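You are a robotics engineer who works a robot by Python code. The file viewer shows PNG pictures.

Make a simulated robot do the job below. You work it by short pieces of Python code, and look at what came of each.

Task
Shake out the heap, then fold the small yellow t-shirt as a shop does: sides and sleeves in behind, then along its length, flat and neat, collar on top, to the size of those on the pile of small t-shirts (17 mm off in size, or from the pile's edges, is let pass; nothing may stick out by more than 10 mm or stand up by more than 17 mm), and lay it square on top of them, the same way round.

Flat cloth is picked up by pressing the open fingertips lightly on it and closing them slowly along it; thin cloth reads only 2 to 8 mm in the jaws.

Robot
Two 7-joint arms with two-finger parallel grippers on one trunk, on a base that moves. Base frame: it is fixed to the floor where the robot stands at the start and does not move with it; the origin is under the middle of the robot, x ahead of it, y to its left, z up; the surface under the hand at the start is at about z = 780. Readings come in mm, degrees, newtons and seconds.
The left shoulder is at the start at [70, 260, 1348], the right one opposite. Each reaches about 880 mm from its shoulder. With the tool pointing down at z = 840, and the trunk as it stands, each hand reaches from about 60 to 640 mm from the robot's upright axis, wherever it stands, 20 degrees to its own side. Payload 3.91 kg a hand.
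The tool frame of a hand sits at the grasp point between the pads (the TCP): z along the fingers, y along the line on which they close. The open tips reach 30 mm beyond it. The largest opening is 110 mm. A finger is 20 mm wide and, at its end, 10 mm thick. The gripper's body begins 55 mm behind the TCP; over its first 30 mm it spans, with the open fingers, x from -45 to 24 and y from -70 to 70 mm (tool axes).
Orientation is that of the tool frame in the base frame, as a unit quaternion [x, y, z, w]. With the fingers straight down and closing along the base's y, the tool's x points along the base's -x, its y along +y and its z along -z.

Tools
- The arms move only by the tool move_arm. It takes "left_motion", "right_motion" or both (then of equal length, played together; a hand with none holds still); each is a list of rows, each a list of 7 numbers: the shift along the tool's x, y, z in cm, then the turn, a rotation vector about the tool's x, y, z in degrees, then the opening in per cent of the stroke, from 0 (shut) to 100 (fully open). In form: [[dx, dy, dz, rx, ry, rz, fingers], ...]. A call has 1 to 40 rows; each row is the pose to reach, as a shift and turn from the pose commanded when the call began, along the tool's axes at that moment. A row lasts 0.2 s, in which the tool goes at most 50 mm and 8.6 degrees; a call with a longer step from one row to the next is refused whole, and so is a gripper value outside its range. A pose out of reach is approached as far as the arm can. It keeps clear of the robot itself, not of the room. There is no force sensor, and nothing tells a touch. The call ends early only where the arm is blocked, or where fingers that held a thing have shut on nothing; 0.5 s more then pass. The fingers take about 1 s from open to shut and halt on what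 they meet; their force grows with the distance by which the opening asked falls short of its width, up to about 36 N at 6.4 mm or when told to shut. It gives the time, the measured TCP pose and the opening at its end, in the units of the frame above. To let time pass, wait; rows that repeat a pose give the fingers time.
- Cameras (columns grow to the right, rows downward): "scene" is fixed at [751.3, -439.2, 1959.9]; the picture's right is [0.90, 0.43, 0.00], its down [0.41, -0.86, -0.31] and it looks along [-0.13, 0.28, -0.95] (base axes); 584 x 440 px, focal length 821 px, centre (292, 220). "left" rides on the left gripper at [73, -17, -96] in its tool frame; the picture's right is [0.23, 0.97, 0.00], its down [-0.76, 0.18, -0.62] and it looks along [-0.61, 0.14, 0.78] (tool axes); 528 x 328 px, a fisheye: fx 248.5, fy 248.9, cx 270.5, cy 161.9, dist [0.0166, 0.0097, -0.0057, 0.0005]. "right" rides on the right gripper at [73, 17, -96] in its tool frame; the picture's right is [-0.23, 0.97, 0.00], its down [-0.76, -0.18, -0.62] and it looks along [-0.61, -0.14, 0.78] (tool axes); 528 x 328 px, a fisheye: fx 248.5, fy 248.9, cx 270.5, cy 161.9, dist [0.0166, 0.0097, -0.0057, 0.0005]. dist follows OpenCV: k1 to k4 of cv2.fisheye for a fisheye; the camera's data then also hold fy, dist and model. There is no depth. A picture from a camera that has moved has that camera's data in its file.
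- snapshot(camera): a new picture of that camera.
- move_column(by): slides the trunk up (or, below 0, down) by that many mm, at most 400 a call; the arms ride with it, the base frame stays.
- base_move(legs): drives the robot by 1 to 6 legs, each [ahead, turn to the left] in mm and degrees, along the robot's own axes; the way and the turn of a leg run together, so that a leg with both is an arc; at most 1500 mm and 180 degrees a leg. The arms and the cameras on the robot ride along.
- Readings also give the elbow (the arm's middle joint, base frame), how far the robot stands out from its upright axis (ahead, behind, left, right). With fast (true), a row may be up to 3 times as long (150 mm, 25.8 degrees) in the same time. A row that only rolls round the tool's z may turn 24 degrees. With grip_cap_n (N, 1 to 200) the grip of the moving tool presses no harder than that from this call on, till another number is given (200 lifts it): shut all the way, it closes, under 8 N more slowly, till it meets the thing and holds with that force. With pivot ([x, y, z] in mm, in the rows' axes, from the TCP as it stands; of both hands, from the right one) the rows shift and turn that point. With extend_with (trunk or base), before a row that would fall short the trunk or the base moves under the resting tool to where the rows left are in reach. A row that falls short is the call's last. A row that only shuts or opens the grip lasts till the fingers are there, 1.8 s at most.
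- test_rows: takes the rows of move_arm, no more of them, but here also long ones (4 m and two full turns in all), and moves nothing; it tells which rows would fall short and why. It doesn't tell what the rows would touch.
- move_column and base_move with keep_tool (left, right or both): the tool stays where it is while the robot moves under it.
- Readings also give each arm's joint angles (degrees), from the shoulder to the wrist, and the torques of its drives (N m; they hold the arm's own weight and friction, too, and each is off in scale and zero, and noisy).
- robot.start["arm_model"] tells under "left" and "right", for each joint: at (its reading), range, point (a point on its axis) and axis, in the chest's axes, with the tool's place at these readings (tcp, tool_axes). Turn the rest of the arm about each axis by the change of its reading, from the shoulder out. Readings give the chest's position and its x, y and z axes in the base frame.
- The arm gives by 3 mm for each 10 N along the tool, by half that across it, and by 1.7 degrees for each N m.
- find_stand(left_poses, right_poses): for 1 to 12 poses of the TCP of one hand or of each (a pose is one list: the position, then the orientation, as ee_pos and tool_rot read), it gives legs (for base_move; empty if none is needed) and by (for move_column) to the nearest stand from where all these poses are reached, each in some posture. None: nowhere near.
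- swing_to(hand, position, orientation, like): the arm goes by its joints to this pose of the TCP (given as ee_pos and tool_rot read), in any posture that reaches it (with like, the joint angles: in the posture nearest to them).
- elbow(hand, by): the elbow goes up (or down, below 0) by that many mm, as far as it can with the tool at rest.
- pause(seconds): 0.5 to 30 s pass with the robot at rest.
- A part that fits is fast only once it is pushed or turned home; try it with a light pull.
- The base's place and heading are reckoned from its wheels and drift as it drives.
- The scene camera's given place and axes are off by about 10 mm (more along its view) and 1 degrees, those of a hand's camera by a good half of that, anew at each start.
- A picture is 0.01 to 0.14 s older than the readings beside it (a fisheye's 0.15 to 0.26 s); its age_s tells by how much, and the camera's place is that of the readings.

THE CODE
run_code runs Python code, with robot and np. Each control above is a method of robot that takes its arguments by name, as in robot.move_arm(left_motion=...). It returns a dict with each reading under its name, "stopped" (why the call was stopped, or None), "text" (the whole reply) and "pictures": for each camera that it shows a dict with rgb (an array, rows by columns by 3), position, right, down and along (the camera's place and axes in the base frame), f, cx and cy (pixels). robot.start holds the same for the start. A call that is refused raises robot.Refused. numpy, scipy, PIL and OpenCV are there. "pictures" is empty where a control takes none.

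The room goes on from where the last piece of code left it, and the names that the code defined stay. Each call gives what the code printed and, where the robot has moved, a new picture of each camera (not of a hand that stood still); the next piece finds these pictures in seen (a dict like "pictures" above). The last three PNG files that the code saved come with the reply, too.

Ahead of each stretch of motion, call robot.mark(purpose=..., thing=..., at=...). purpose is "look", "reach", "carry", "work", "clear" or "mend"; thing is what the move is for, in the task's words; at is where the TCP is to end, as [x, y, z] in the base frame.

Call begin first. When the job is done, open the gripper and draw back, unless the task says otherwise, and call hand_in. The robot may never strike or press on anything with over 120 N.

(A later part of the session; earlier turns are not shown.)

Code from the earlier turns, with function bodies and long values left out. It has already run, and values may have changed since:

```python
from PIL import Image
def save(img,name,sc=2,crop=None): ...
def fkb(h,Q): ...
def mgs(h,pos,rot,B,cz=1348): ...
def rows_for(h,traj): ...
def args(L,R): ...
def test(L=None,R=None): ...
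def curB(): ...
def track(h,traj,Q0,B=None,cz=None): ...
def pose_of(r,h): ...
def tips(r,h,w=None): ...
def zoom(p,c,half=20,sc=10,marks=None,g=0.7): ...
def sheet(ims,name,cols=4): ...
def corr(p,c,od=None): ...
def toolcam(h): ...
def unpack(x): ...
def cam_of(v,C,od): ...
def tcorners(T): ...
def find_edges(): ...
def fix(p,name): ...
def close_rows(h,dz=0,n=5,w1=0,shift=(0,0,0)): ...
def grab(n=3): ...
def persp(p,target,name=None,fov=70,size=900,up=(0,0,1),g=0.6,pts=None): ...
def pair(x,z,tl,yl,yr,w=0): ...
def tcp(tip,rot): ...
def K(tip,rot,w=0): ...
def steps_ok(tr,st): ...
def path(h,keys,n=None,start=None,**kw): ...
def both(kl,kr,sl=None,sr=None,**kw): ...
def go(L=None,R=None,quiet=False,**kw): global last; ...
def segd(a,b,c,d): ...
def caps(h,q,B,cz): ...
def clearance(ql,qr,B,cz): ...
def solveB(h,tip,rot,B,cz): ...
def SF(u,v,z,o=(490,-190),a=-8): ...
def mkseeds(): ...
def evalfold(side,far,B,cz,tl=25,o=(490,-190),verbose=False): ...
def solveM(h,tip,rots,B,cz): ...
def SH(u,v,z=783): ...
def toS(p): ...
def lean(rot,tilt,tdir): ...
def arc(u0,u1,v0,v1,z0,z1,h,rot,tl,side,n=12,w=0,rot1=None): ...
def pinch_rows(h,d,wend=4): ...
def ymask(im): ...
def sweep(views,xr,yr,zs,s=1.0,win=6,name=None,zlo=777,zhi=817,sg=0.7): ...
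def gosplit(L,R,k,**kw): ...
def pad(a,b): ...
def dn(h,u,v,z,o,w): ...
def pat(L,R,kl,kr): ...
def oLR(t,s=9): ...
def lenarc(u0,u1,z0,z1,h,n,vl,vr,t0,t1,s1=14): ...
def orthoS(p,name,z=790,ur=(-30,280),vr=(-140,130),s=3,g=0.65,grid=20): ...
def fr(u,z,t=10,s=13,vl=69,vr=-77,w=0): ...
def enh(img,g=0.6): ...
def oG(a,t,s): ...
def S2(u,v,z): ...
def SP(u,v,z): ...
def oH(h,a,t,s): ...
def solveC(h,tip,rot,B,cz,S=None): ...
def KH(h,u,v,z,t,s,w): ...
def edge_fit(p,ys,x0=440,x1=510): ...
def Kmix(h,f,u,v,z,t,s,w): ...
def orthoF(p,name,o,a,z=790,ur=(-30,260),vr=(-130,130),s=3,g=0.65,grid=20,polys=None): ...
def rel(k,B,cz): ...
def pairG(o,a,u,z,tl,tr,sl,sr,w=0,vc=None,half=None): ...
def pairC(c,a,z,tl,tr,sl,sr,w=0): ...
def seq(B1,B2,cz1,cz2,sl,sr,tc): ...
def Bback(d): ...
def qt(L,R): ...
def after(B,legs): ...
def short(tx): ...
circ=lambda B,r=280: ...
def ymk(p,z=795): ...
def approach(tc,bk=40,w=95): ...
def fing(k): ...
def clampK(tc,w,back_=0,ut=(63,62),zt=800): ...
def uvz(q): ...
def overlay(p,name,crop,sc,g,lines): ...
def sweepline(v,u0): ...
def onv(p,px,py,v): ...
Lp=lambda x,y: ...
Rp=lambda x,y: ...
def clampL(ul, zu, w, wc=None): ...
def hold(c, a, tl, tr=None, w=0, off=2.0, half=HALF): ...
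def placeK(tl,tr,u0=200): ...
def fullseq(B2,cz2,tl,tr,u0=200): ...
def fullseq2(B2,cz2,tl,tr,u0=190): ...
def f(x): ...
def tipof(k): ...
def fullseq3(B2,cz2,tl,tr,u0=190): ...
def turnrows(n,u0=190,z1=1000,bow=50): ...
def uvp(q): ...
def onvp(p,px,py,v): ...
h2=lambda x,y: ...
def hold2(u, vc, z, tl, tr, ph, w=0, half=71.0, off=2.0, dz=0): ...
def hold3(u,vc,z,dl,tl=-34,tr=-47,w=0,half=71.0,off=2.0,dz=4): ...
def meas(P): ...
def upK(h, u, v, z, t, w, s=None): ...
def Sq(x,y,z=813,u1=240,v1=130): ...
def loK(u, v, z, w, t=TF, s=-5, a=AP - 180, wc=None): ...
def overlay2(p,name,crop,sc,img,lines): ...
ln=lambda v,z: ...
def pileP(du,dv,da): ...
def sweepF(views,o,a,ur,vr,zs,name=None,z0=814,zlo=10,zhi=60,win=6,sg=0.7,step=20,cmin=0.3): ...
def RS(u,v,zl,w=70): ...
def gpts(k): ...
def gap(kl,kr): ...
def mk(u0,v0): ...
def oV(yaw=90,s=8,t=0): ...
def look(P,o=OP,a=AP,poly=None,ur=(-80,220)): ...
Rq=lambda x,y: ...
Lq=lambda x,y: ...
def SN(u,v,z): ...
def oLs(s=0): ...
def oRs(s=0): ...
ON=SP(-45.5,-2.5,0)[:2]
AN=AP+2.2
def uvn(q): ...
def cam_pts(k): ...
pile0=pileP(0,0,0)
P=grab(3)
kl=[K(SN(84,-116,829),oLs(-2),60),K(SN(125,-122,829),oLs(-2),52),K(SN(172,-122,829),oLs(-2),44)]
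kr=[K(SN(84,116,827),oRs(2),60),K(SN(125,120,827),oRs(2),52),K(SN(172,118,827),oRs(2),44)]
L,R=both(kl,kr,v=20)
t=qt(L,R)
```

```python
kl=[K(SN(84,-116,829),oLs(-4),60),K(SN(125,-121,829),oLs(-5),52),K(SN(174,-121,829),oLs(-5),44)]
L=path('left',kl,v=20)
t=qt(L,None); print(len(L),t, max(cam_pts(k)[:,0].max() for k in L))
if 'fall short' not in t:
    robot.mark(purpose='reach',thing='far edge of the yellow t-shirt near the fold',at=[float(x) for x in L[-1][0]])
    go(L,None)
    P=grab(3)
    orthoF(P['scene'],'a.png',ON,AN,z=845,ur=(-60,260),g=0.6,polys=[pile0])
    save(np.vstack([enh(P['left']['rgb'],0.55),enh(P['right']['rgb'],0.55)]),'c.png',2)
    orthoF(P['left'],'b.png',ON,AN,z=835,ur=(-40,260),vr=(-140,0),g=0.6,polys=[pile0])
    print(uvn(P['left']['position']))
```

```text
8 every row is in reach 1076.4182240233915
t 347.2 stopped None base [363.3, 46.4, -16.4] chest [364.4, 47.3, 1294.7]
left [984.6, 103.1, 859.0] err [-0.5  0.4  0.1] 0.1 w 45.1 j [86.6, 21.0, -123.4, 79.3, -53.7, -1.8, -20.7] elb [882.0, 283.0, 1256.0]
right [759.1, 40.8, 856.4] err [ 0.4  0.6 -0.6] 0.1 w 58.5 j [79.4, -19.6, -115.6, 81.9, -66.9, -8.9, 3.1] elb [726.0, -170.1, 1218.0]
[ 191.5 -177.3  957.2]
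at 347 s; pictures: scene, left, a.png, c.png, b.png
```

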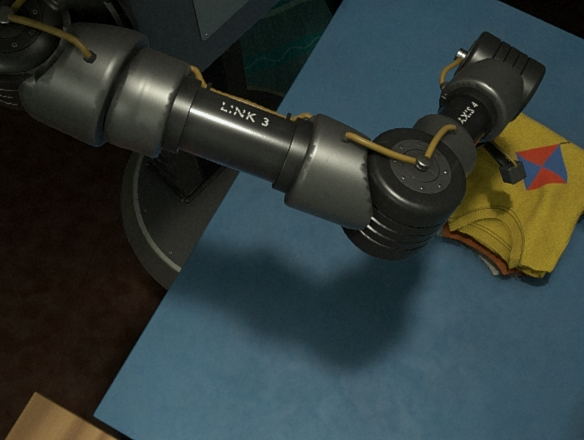

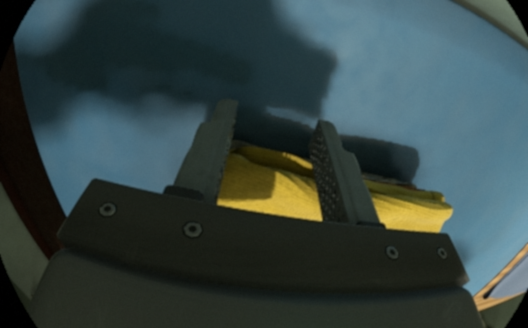

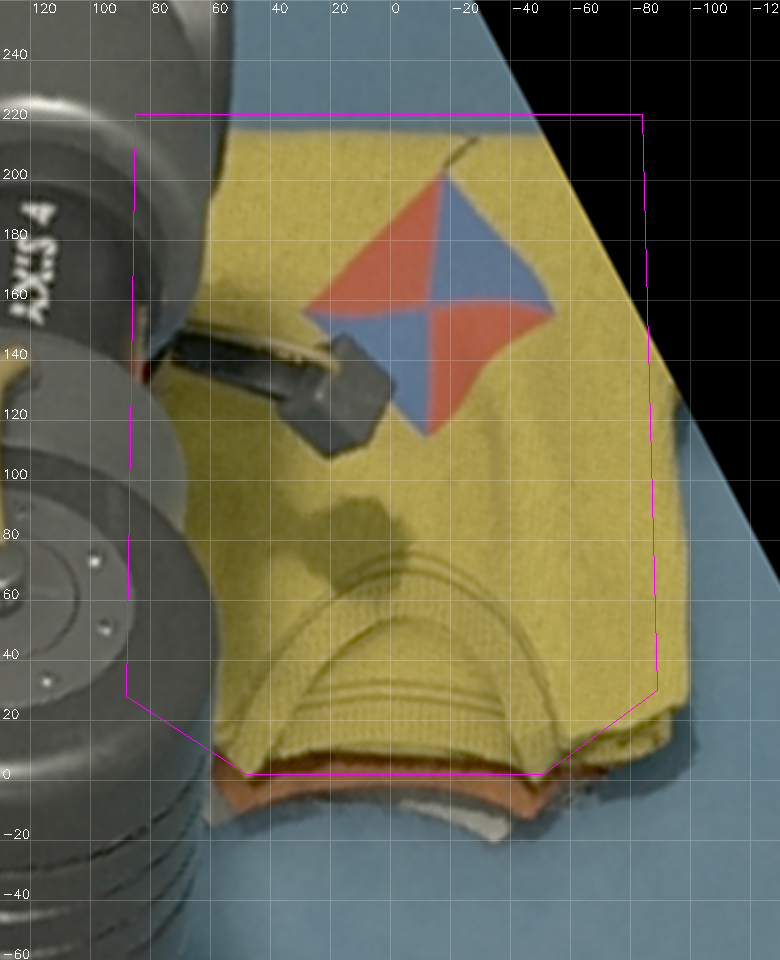

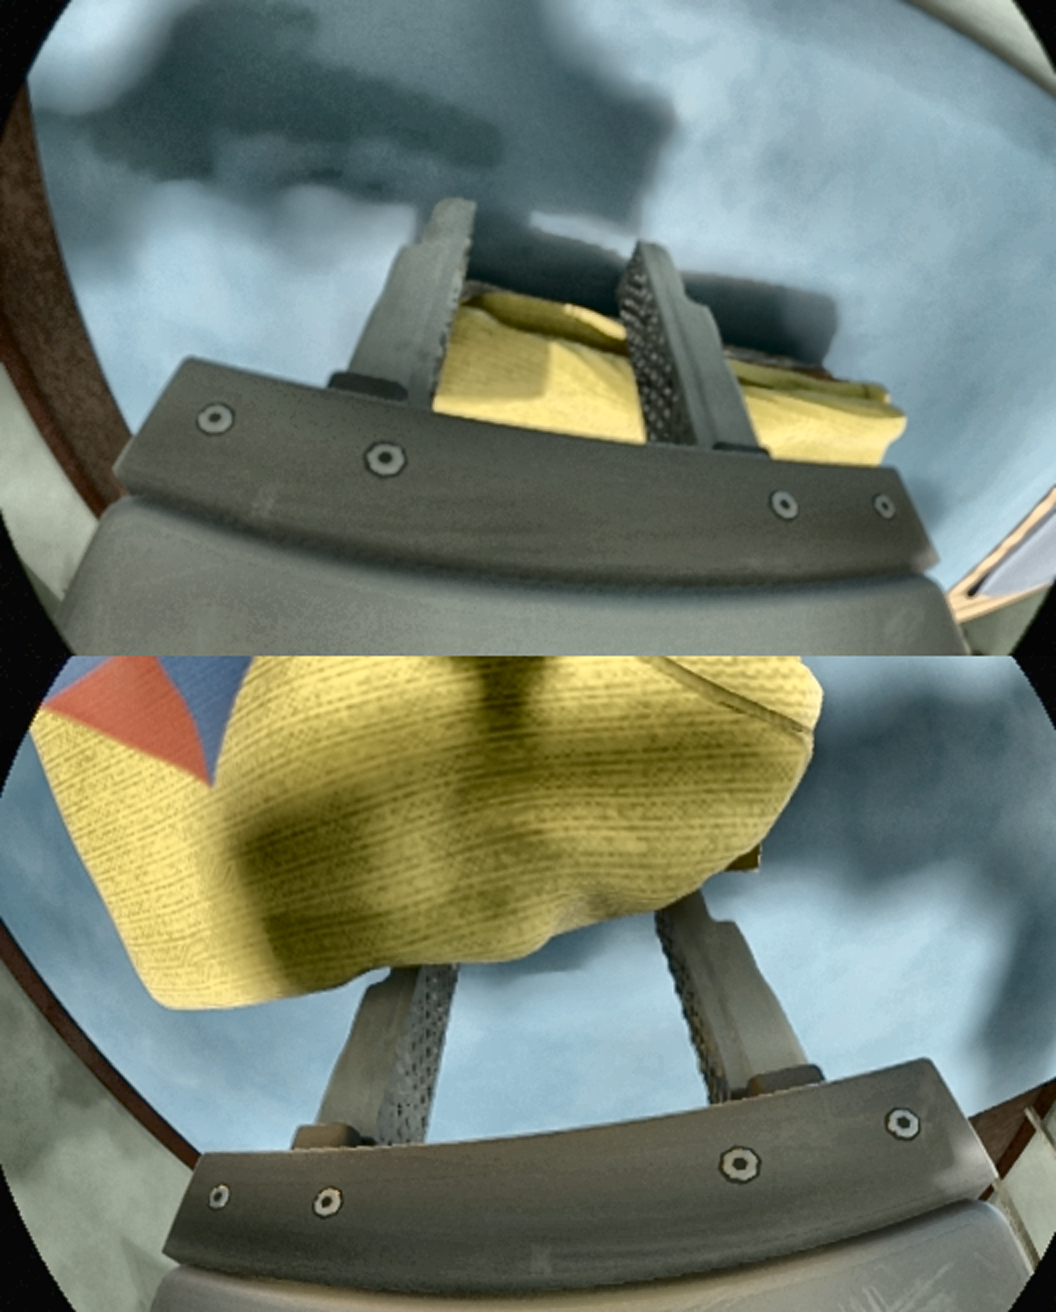

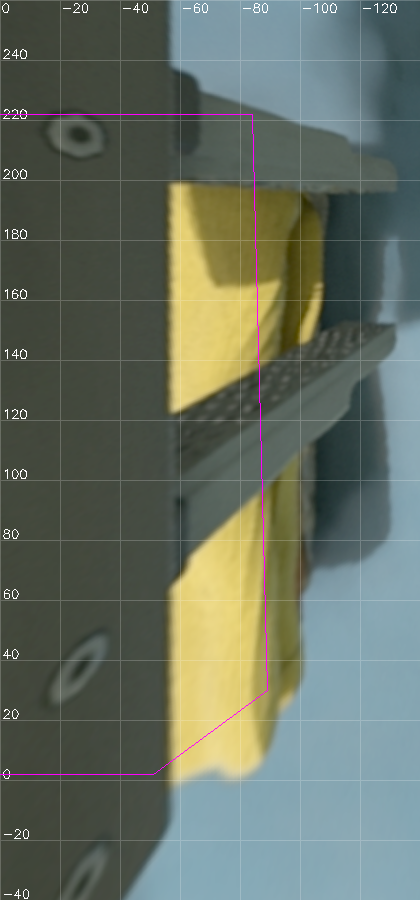

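```python
A_=orthoF(P['right'],None,ON,AN,z=845,ur=(-40,260),vr=(-20,140),g=0.6,polys=[pile0])
B_=orthoF(P['left'],None,ON,AN,z=842,ur=(-40,260),vr=(-140,0),g=0.6,polys=[pile0])
Image.fromarray(np.hstack([A_,B_])).save('b.png')
print(uvn(P['right']['position']),uvn(P['scene']['position']))
```

```text
[ 69.4  28.9 947.8] [-395.2   48.4 1957.5]
at 347 s; pictures: b.png
```

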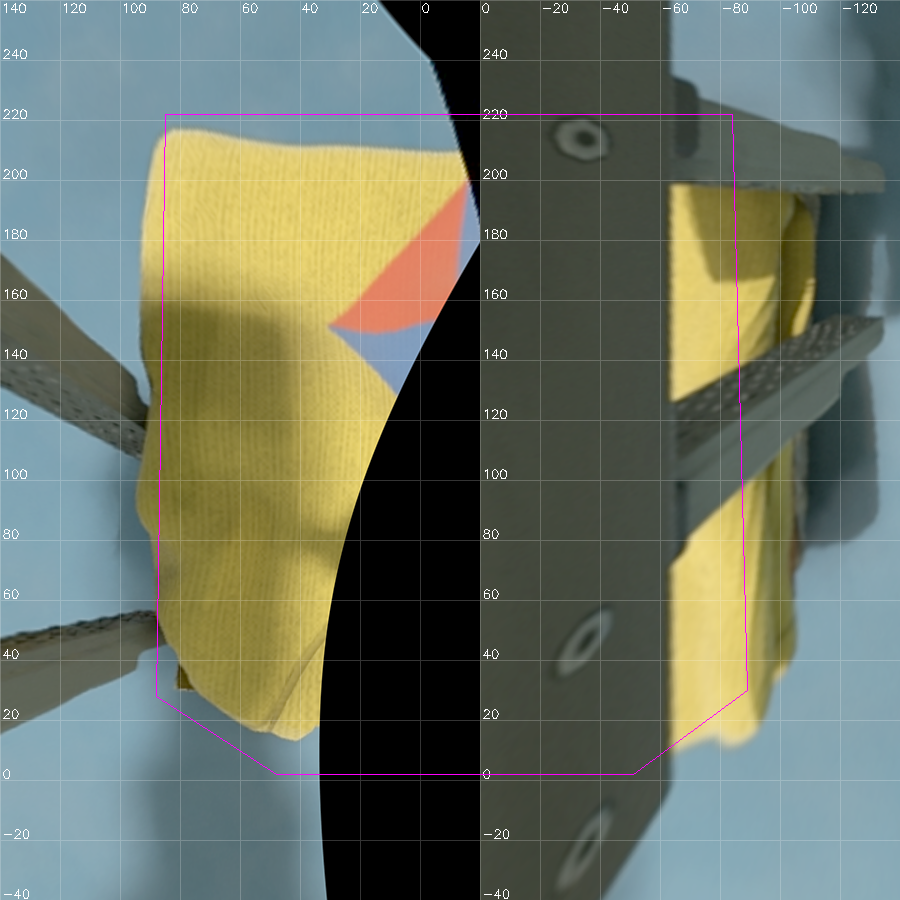

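```python
kl=[K(SN(174,-112,826.5),oLs(-3),44),K(SN(174,-90,826.5),oLs(-1),44)]
L=path('left',kl,v=10)
t=qt(L,None); print(len(L),t, max(cam_pts(k)[:,0].max() for k in L))
def look2(P):
    orthoF(P['scene'],'a.png',ON,AN,z=845,ur=(-60,260),g=0.6,polys=[pile0])
    save(np.vstack([enh(P['left']['rgb'],0.55),enh(P['right']['rgb'],0.55)]),'c.png',2)
    A_=orthoF(P['right'],None,ON,AN,z=845,ur=(-40,260),vr=(-20,140),g=0.6,polys=[pile0])
    B_=orthoF(P['left'],None,ON,AN,z=842,ur=(-40,260),vr=(-140,0),g=0.6,polys=[pile0])
    Image.fromarray(np.hstack([A_,B_])).save('b.png')
    print(uvn(P['left']['position']),uvn(P['right']['position']))
if 'fall short' not in t:
    robot.mark(purpose='work',thing='square the far edge of the yellow t-shirt on the pile',at=[float(x) for x in L[-1][0]])
    go(L,None)
    P=grab(3); look2(P)
```

```text
5 every row is in reach 1074.5847369183364
t 349.0 stopped None base [363.3, 46.4, -16.4] chest [364.6, 47.4, 1294.7]
left [956.2, 106.2, 856.6] err [-0.2 -0.1  0.1] 0.2 w 44.1 j [86.2, 22.1, -122.5, 82.9, -55.5, -0.5, -18.7] elb [882.0, 289.0, 1254.0]
right [759.3, 40.8, 856.4] err [ 0.6  0.6 -0.6] 0.1 w 58.5 j [79.4, -19.6, -115.6, 81.9, -66.9, -8.9, 3.1] elb [726.0, -171.0, 1218.0]
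[ 191.6 -155.6  950.4] [ 69.5  28.7 947.7]
at 349 s; pictures: scene, left, a.png, c.png, b.png
```

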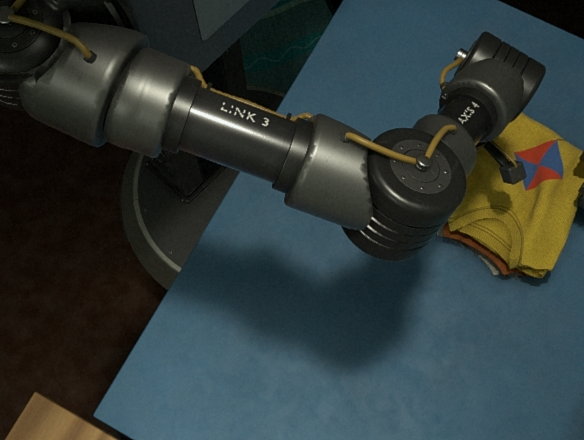

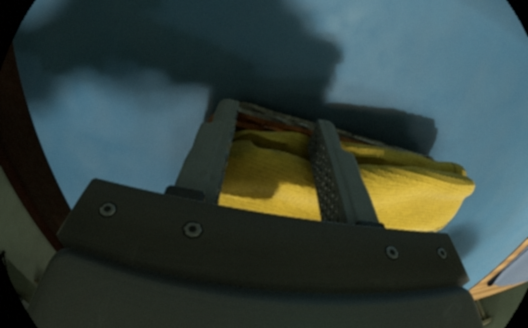

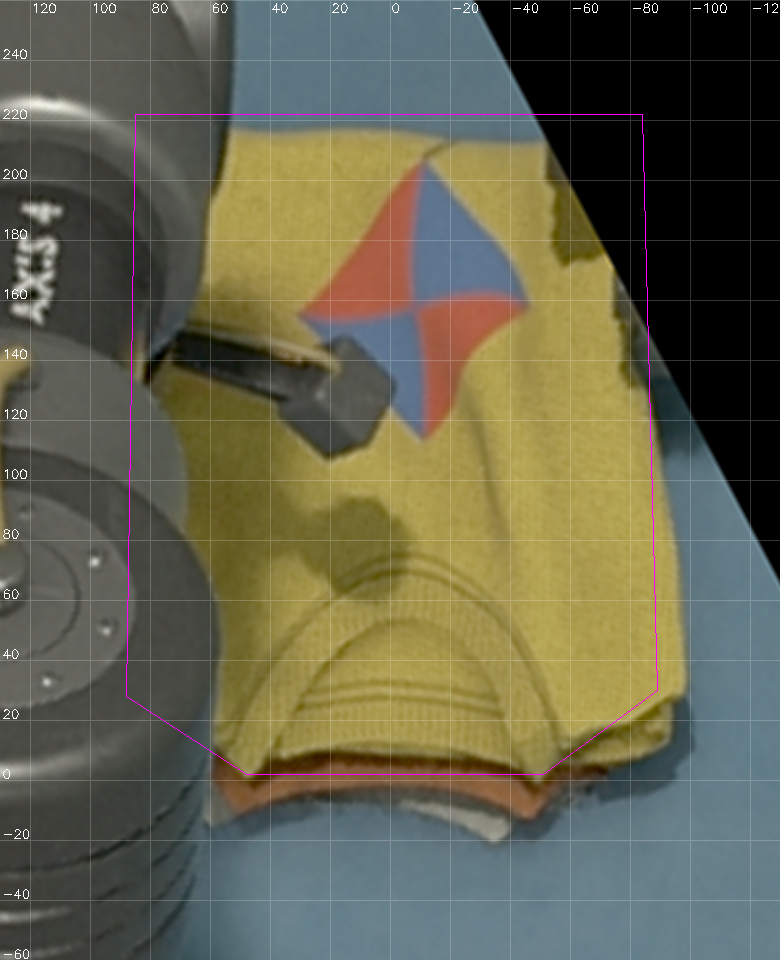

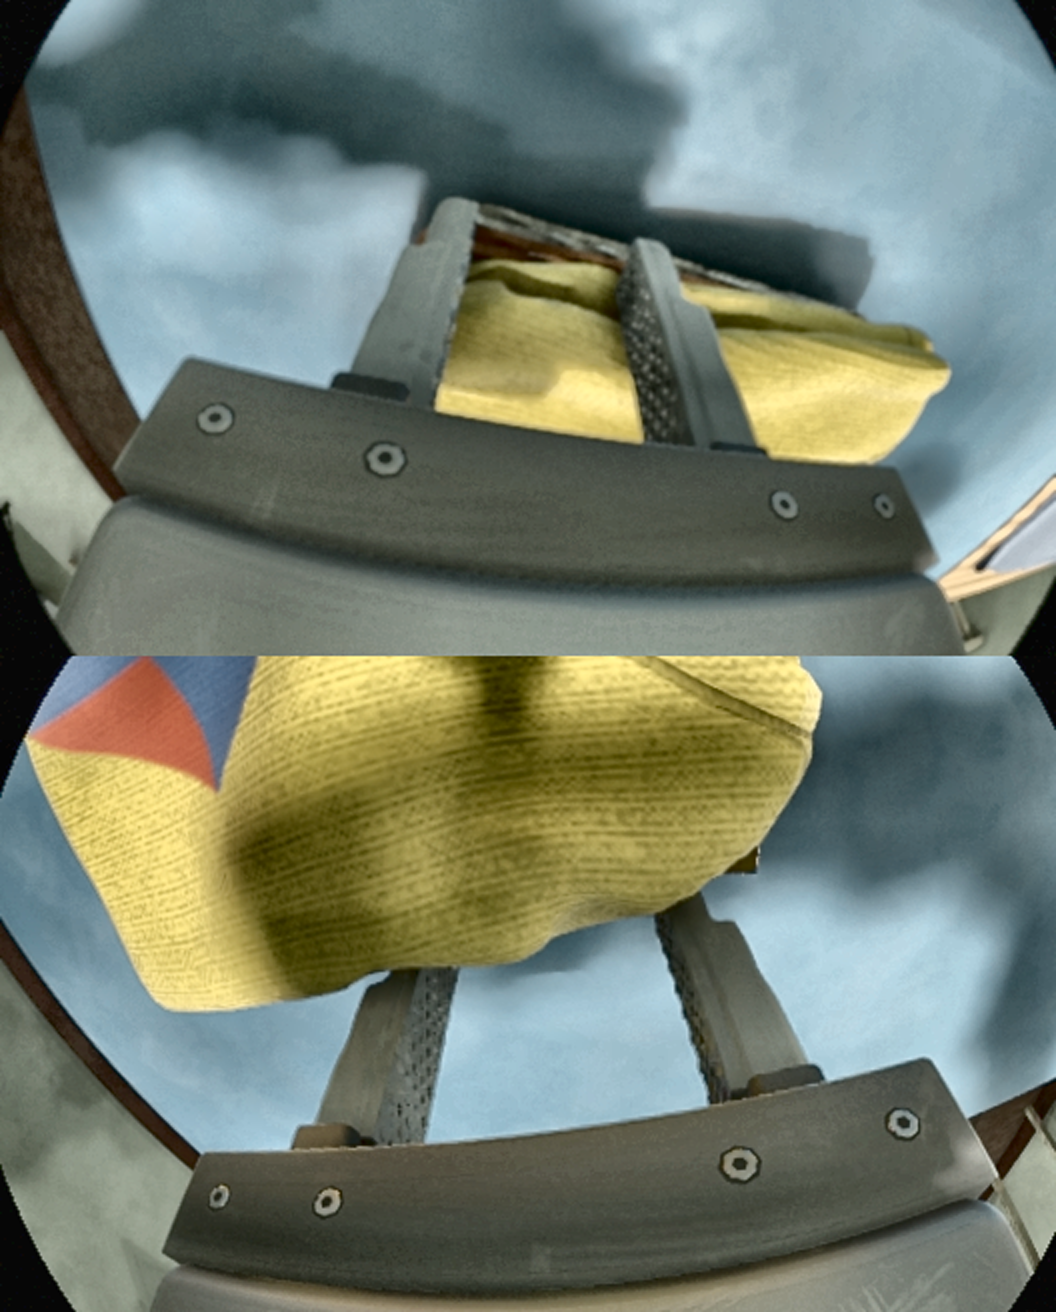

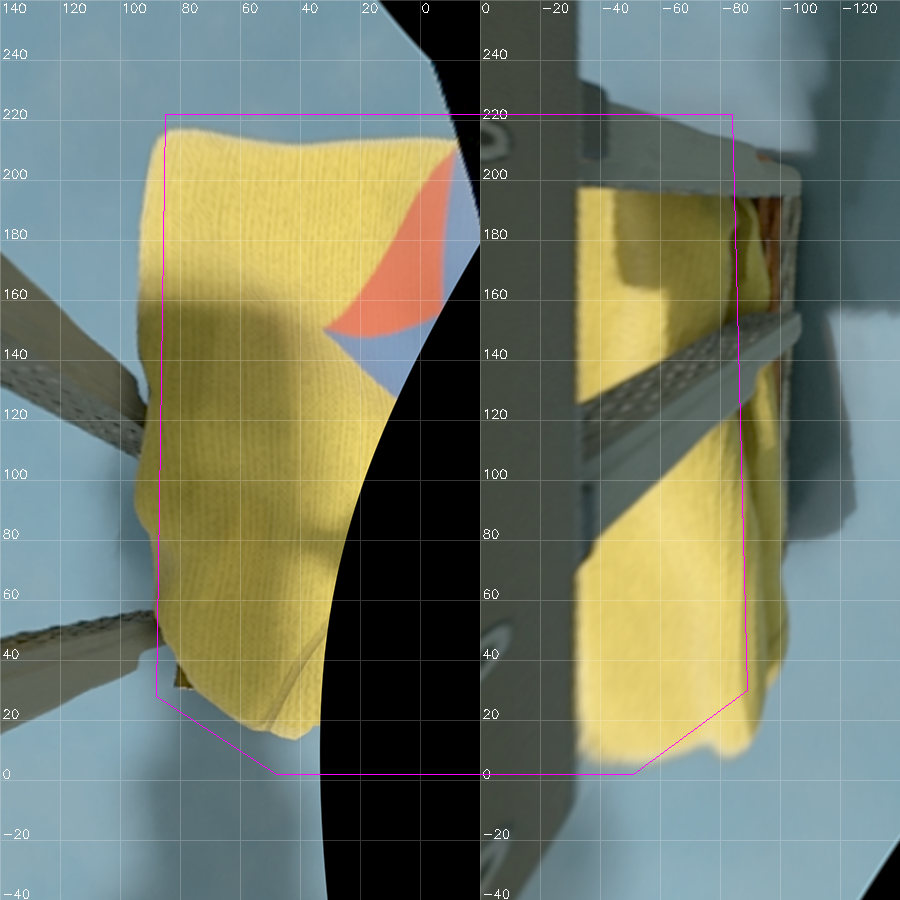

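```python
kl=[K(SN(174,-113,827.5),oLs(-3),44),K(SN(120,-119,827.5),oLs(-4),44),K(SN(62,-118,827.5),oLs(-3),40)]
L=path('left',kl,v=20)
t=qt(L,None); print(len(L),t, max(cam_pts(k)[:,0].max() for k in L)); print([np.round(uvn(tipof(k))) for k in L])
if 'fall short' not in t:
    robot.mark(purpose='reach',thing='far shoulder edge of the yellow t-shirt',at=[float(x) for x in L[-1][0]])
    go(L,None)
    P=grab(3); look2(P)
```

```text
9 every row is in reach 1072.4445653409878
[array([ 175., -100.,  827.]), array([ 173., -113.,  828.]), array([ 161., -115.,  828.]), array([ 141., -117.,  828.]), array([ 121., -119.,  828.]), array([ 104., -120.,  828.]), array([  86., -119.,  828.]), array([  69., -118.,  828.]), array([  62., -118.,  828.])]
t 351.1 stopped None base [363.3, 46.4, -16.4] chest [364.5, 47.1, 1294.7]
left [969.1, -8.2, 857.9] err [-0.2 -0.   0.4] 0.2 w 41.1 j [83.7, 5.6, -119.9, 64.7, -58.4, 3.9, -18.1] elb [868.0, 182.0, 1238.0]
right [759.2, 40.7, 856.4] err [ 0.5  0.5 -0.6] 0.1 w 58.5 j [79.4, -19.6, -115.6, 81.9, -66.9, -8.9, 3.1] elb [726.0, -170.0, 1218.0]
[  79.9 -179.   953.8] [ 69.3  28.7 947.8]
at 351 s; pictures: scene, left, a.png, c.png, b.png
```

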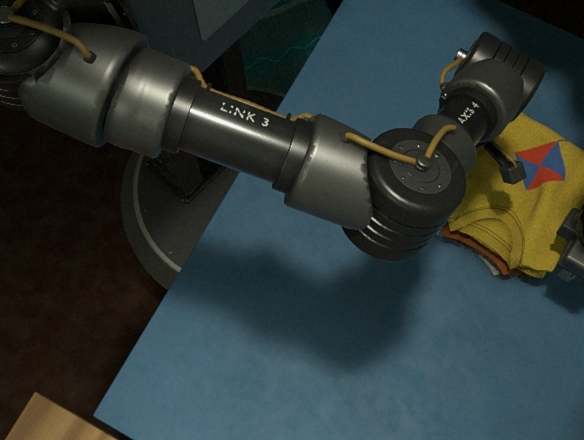

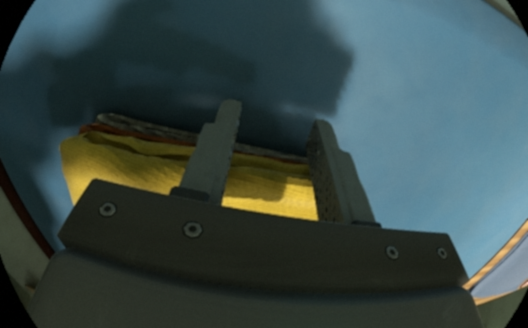

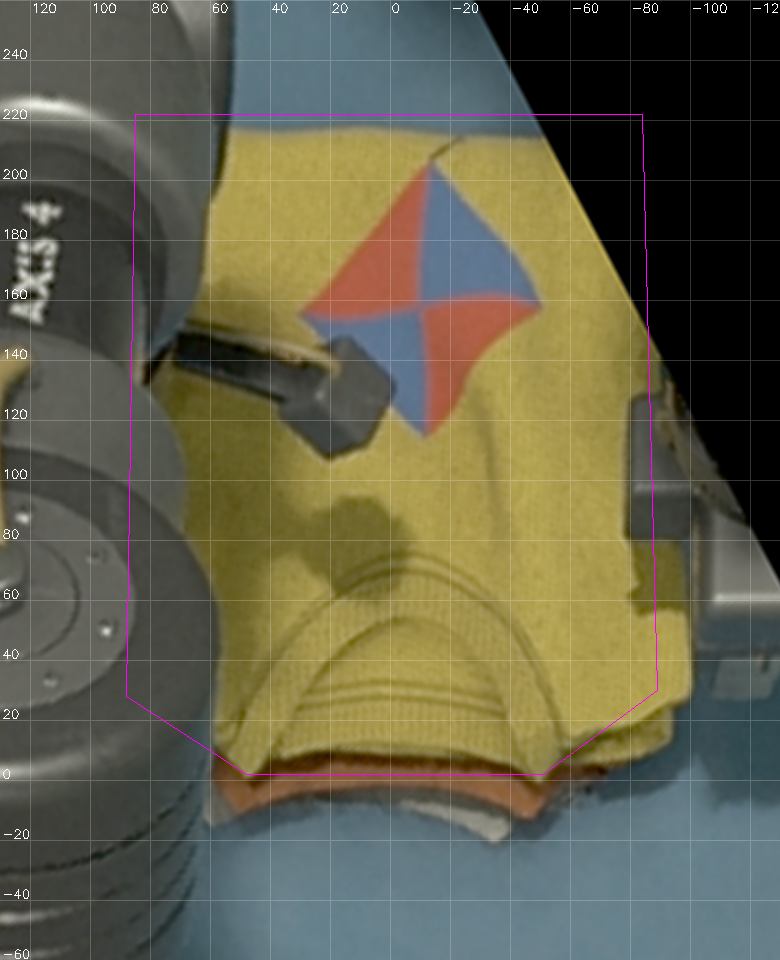

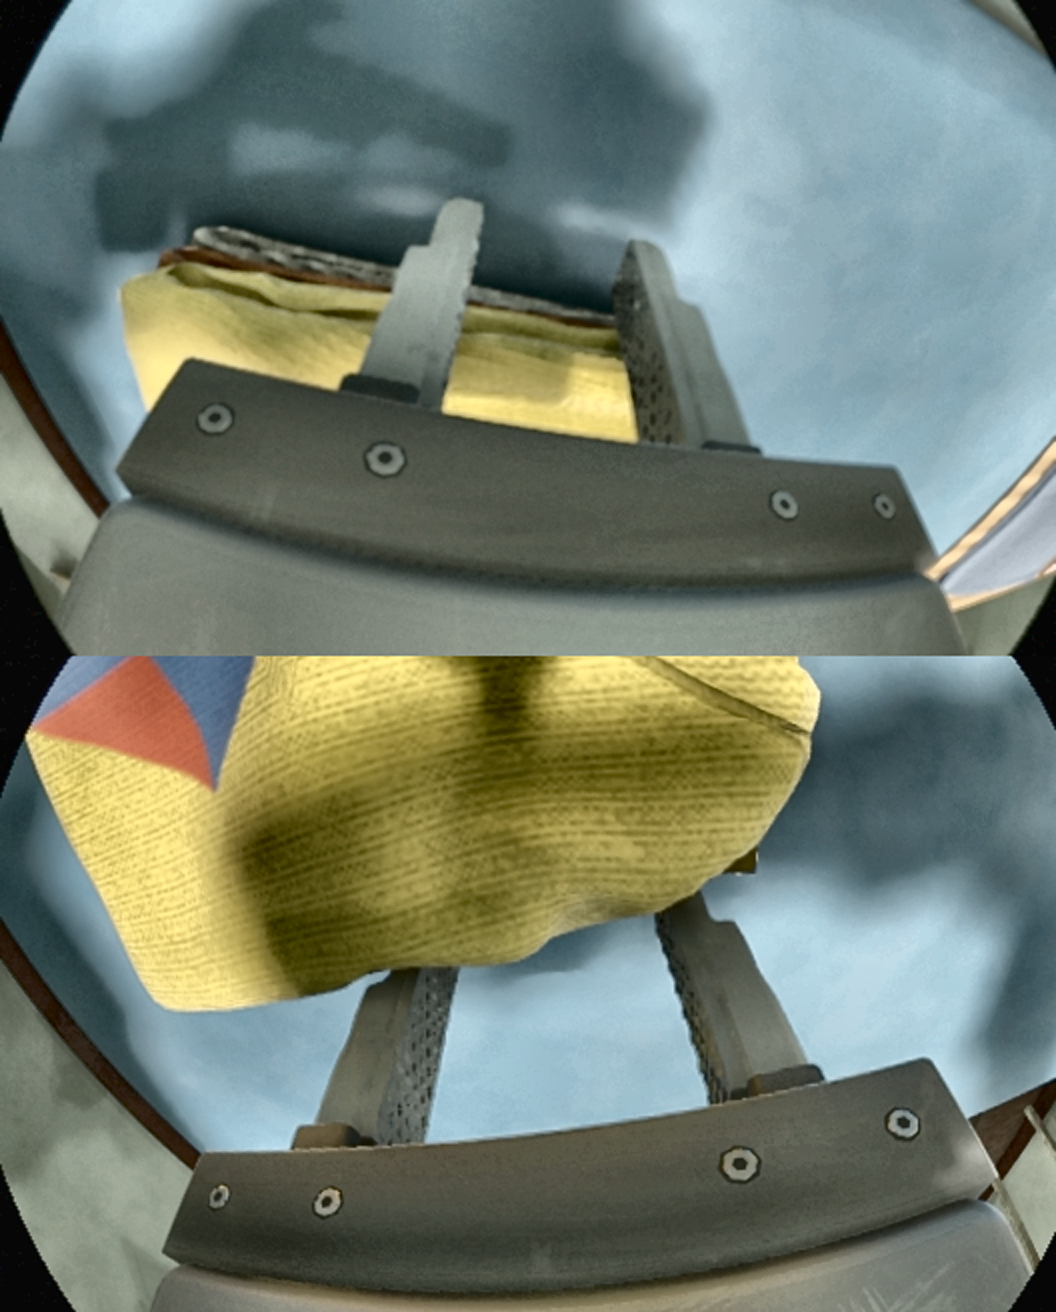

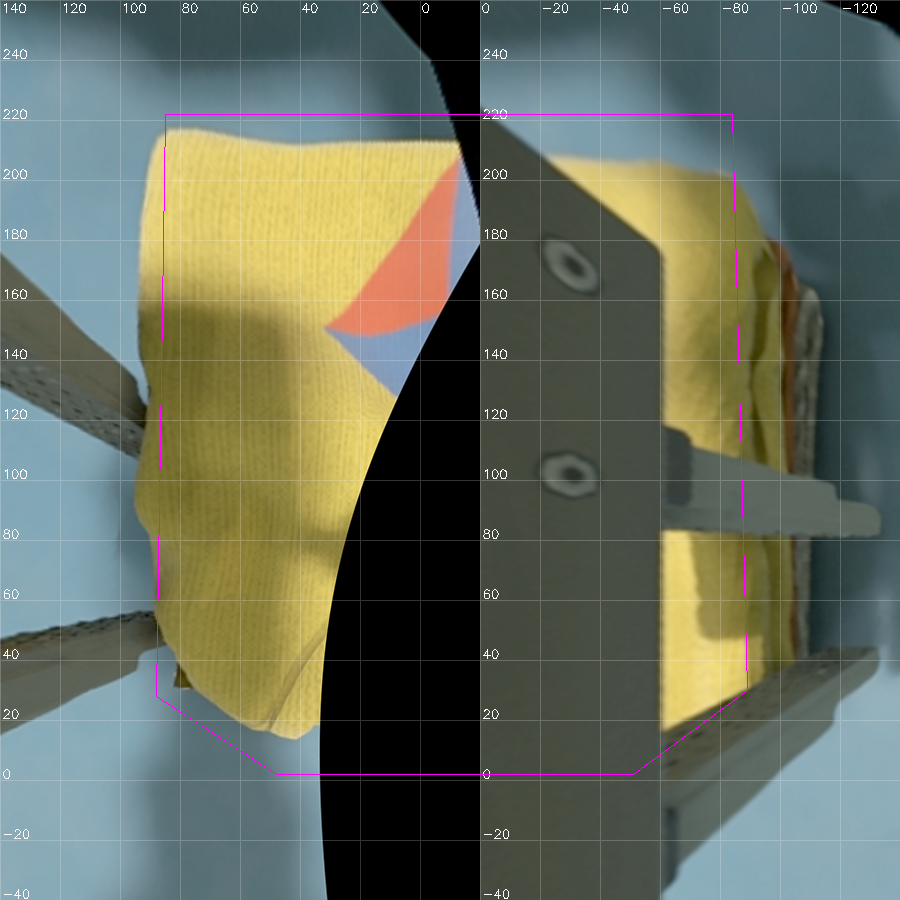

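```python
kl=[K(SN(62,-108,827),oLs(-2),40),K(SN(62,-88,827),oLs(-1),40)]
kr=[K(SN(84,97,826.5),oRs(2),60),K(SN(83,89,826),oRs(2),60)]
L,R=both(kl,kr,v=9)
t=qt(L,R); print(len(L),t,gap(L[-1],R[-1]))
if 'fall short' not in t:
    robot.mark(purpose='work',thing='square the shoulders of the yellow t-shirt on the pile',at=[float(x) for x in L[-1][0]])
    go(L,R)
    P=grab(3); look2(P)
```

```text
5 every row is in reach 109.50687304244926
t 352.7 stopped None base [363.3, 46.4, -16.4] chest [364.5, 47.3, 1294.9]
left [940.7, -4.5, 857.0] err [0.1 0.1 0. ] 0.3 w 40.2 j [84.3, 7.0, -120.1, 71.5, -58.4, 3.0, -13.6] elb [870.0, 190.0, 1242.0]
right [767.2, 39.0, 855.6] err [ 0.2  0.8 -0.4] 0.1 w 58.5 j [79.5, -19.5, -115.8, 80.1, -66.5, -8.2, 1.5] elb [727.0, -171.0, 1218.0]
[  80.  -153.7  950.7] [ 68.8  20.5 947.1]
at 353 s; pictures: scene, right, left, a.png, c.png, b.png
```

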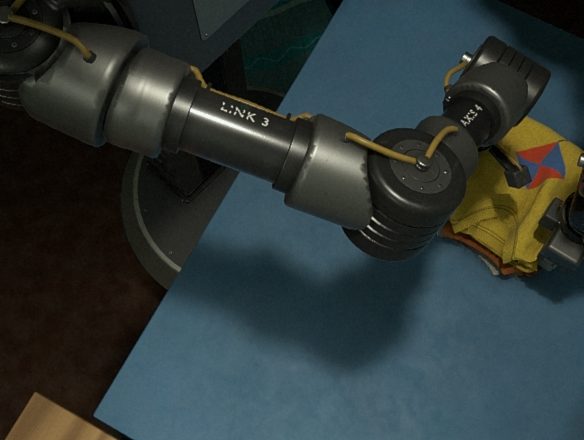

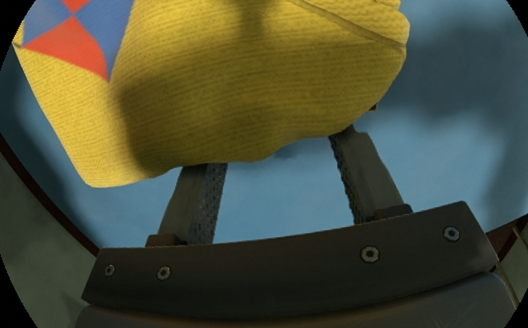

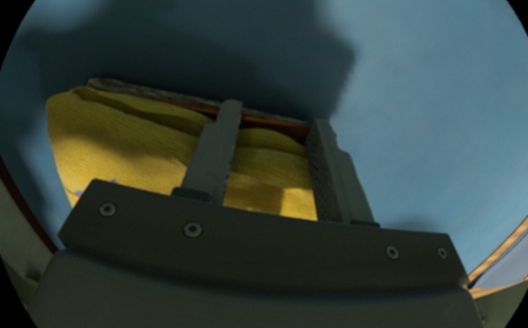

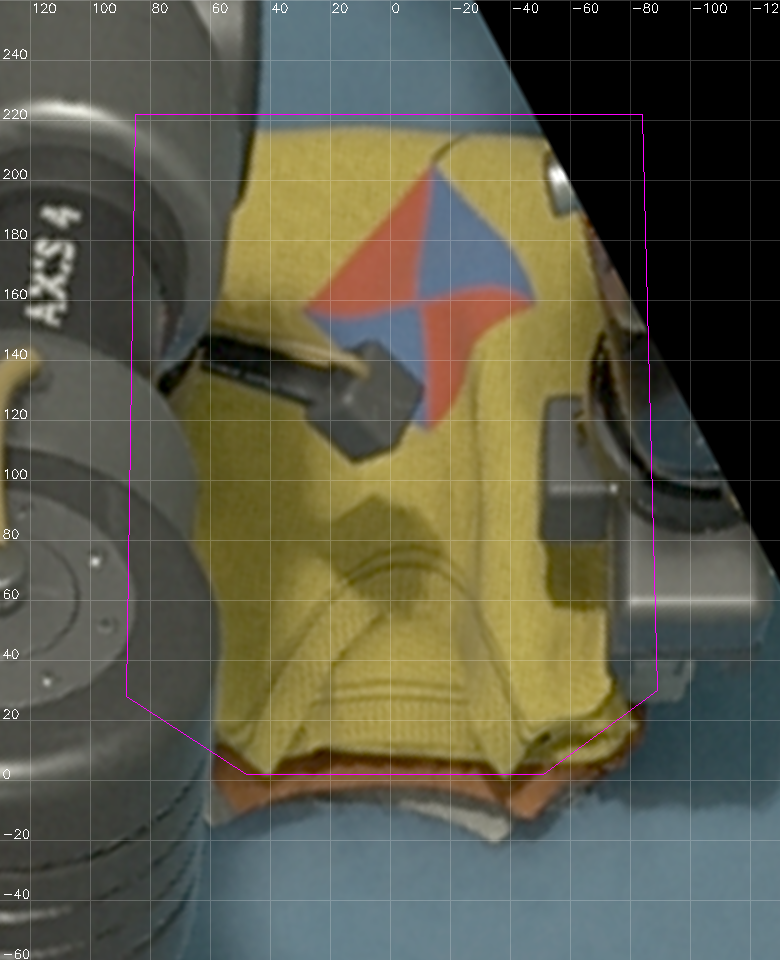

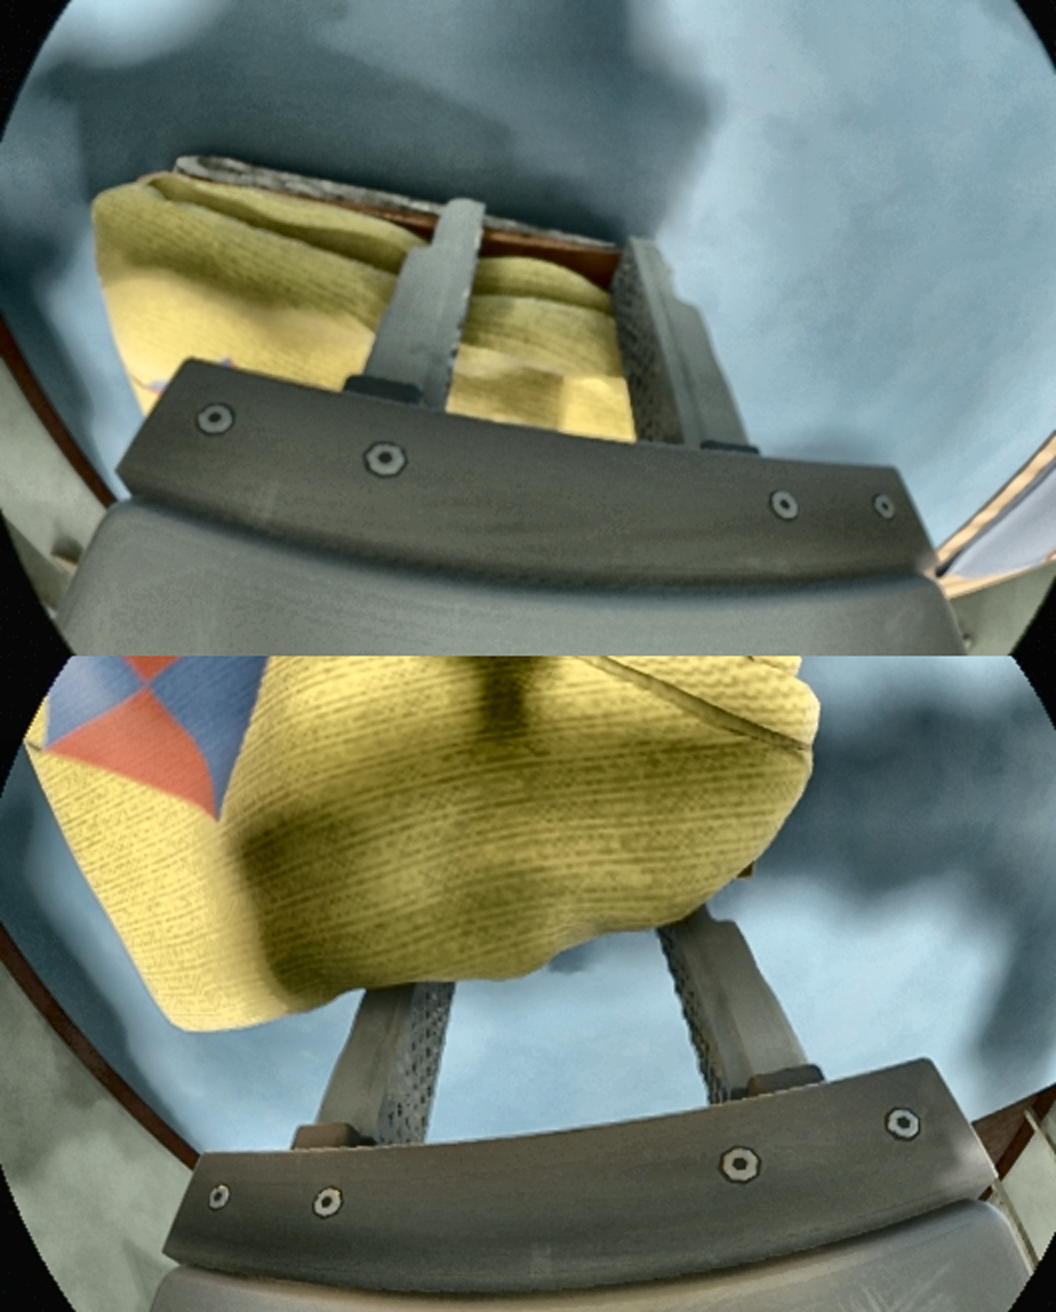

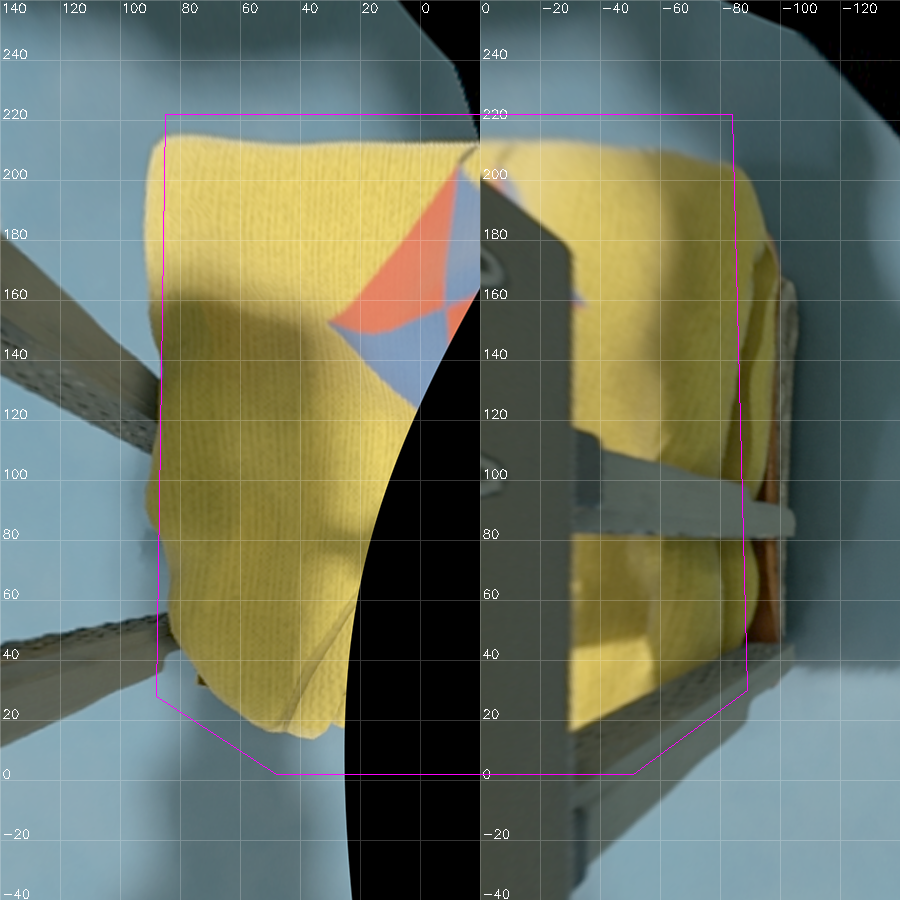

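```python
kl=[K(SN(62,-108,828),oLs(-2),40),K(SN(66,-114,860),oLs(-2),46),K(SN(95,-105,925),oLs(0),80)]
kr=[K(SN(83,108,827),oRs(2),60),K(SN(84,114,860),oRs(3),64),K(SN(95,112,925),oRs(4),85)]
L,R=both(kl,kr,v=22)
t=qt(L,R); print(len(L),t,gap(L[-1],R[-1]), max(cam_pts(k)[:,0].max() for k in L))
print([np.round(uvn(tipof(k))) for k in L])
if 'fall short' not in t:
    robot.mark(purpose='clear',thing='sides of the yellow t-shirt',at=[float(x) for x in L[-1][0]])
    go(L,R)
    P=grab(3); PA=P
    orthoF(P['scene'],'a.png',ON,AN,z=845,ur=(-60,260),g=0.6,polys=[pile0])
    save(np.vstack([enh(P['left']['rgb'],0.55),enh(P['right']['rgb'],0.55)]),'c.png',2)
    A_=orthoF(P['right'],None,ON,AN,z=845,ur=(-40,260),vr=(-60,130),g=0.6,polys=[pile0])
    B_=orthoF(P['left'],None,ON,AN,z=845,ur=(-40,260),vr=(-130,60),g=0.6,polys=[pile0])
    Image.fromarray(np.hstack([A_,B_])).save('b.png')
    print(uvn(P['left']['position']),uvn(P['right']['position']))
```

```text
8 every row is in reach 153.99475170992866 1062.987527032687
[array([ 62., -98., 827.]), array([  62., -110.,  830.]), array([  65., -114.,  850.]), array([  68., -114.,  869.]), array([  73., -112.,  886.]), array([  81., -110.,  902.]), array([  90., -107.,  918.]), array([  95., -105.,  925.])]
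t 355.0 stopped None base [363.3, 46.4, -16.4] chest [364.5, 47.6, 1296.3]
left [961.8, 26.5, 955.5] err [-0.3  0.5  0.5] 0.1 w 80.2 j [94.4, 13.3, -116.3, 79.6, -65.9, 8.6, -13.6] elb [881.0, 230.0, 1312.0]
right [745.0, 54.1, 954.7] err [ 0.4  1.  -0.2] 0.2 w 85.5 j [92.0, -20.6, -108.5, 94.8, -71.8, -3.7, 16.1] elb [734.0, -164.0, 1298.0]
[ 112.7 -172.4 1048.2] [  81.    47.8 1048.5]
at 355 s; pictures: scene, right, left, a.png, c.png, b.png
```

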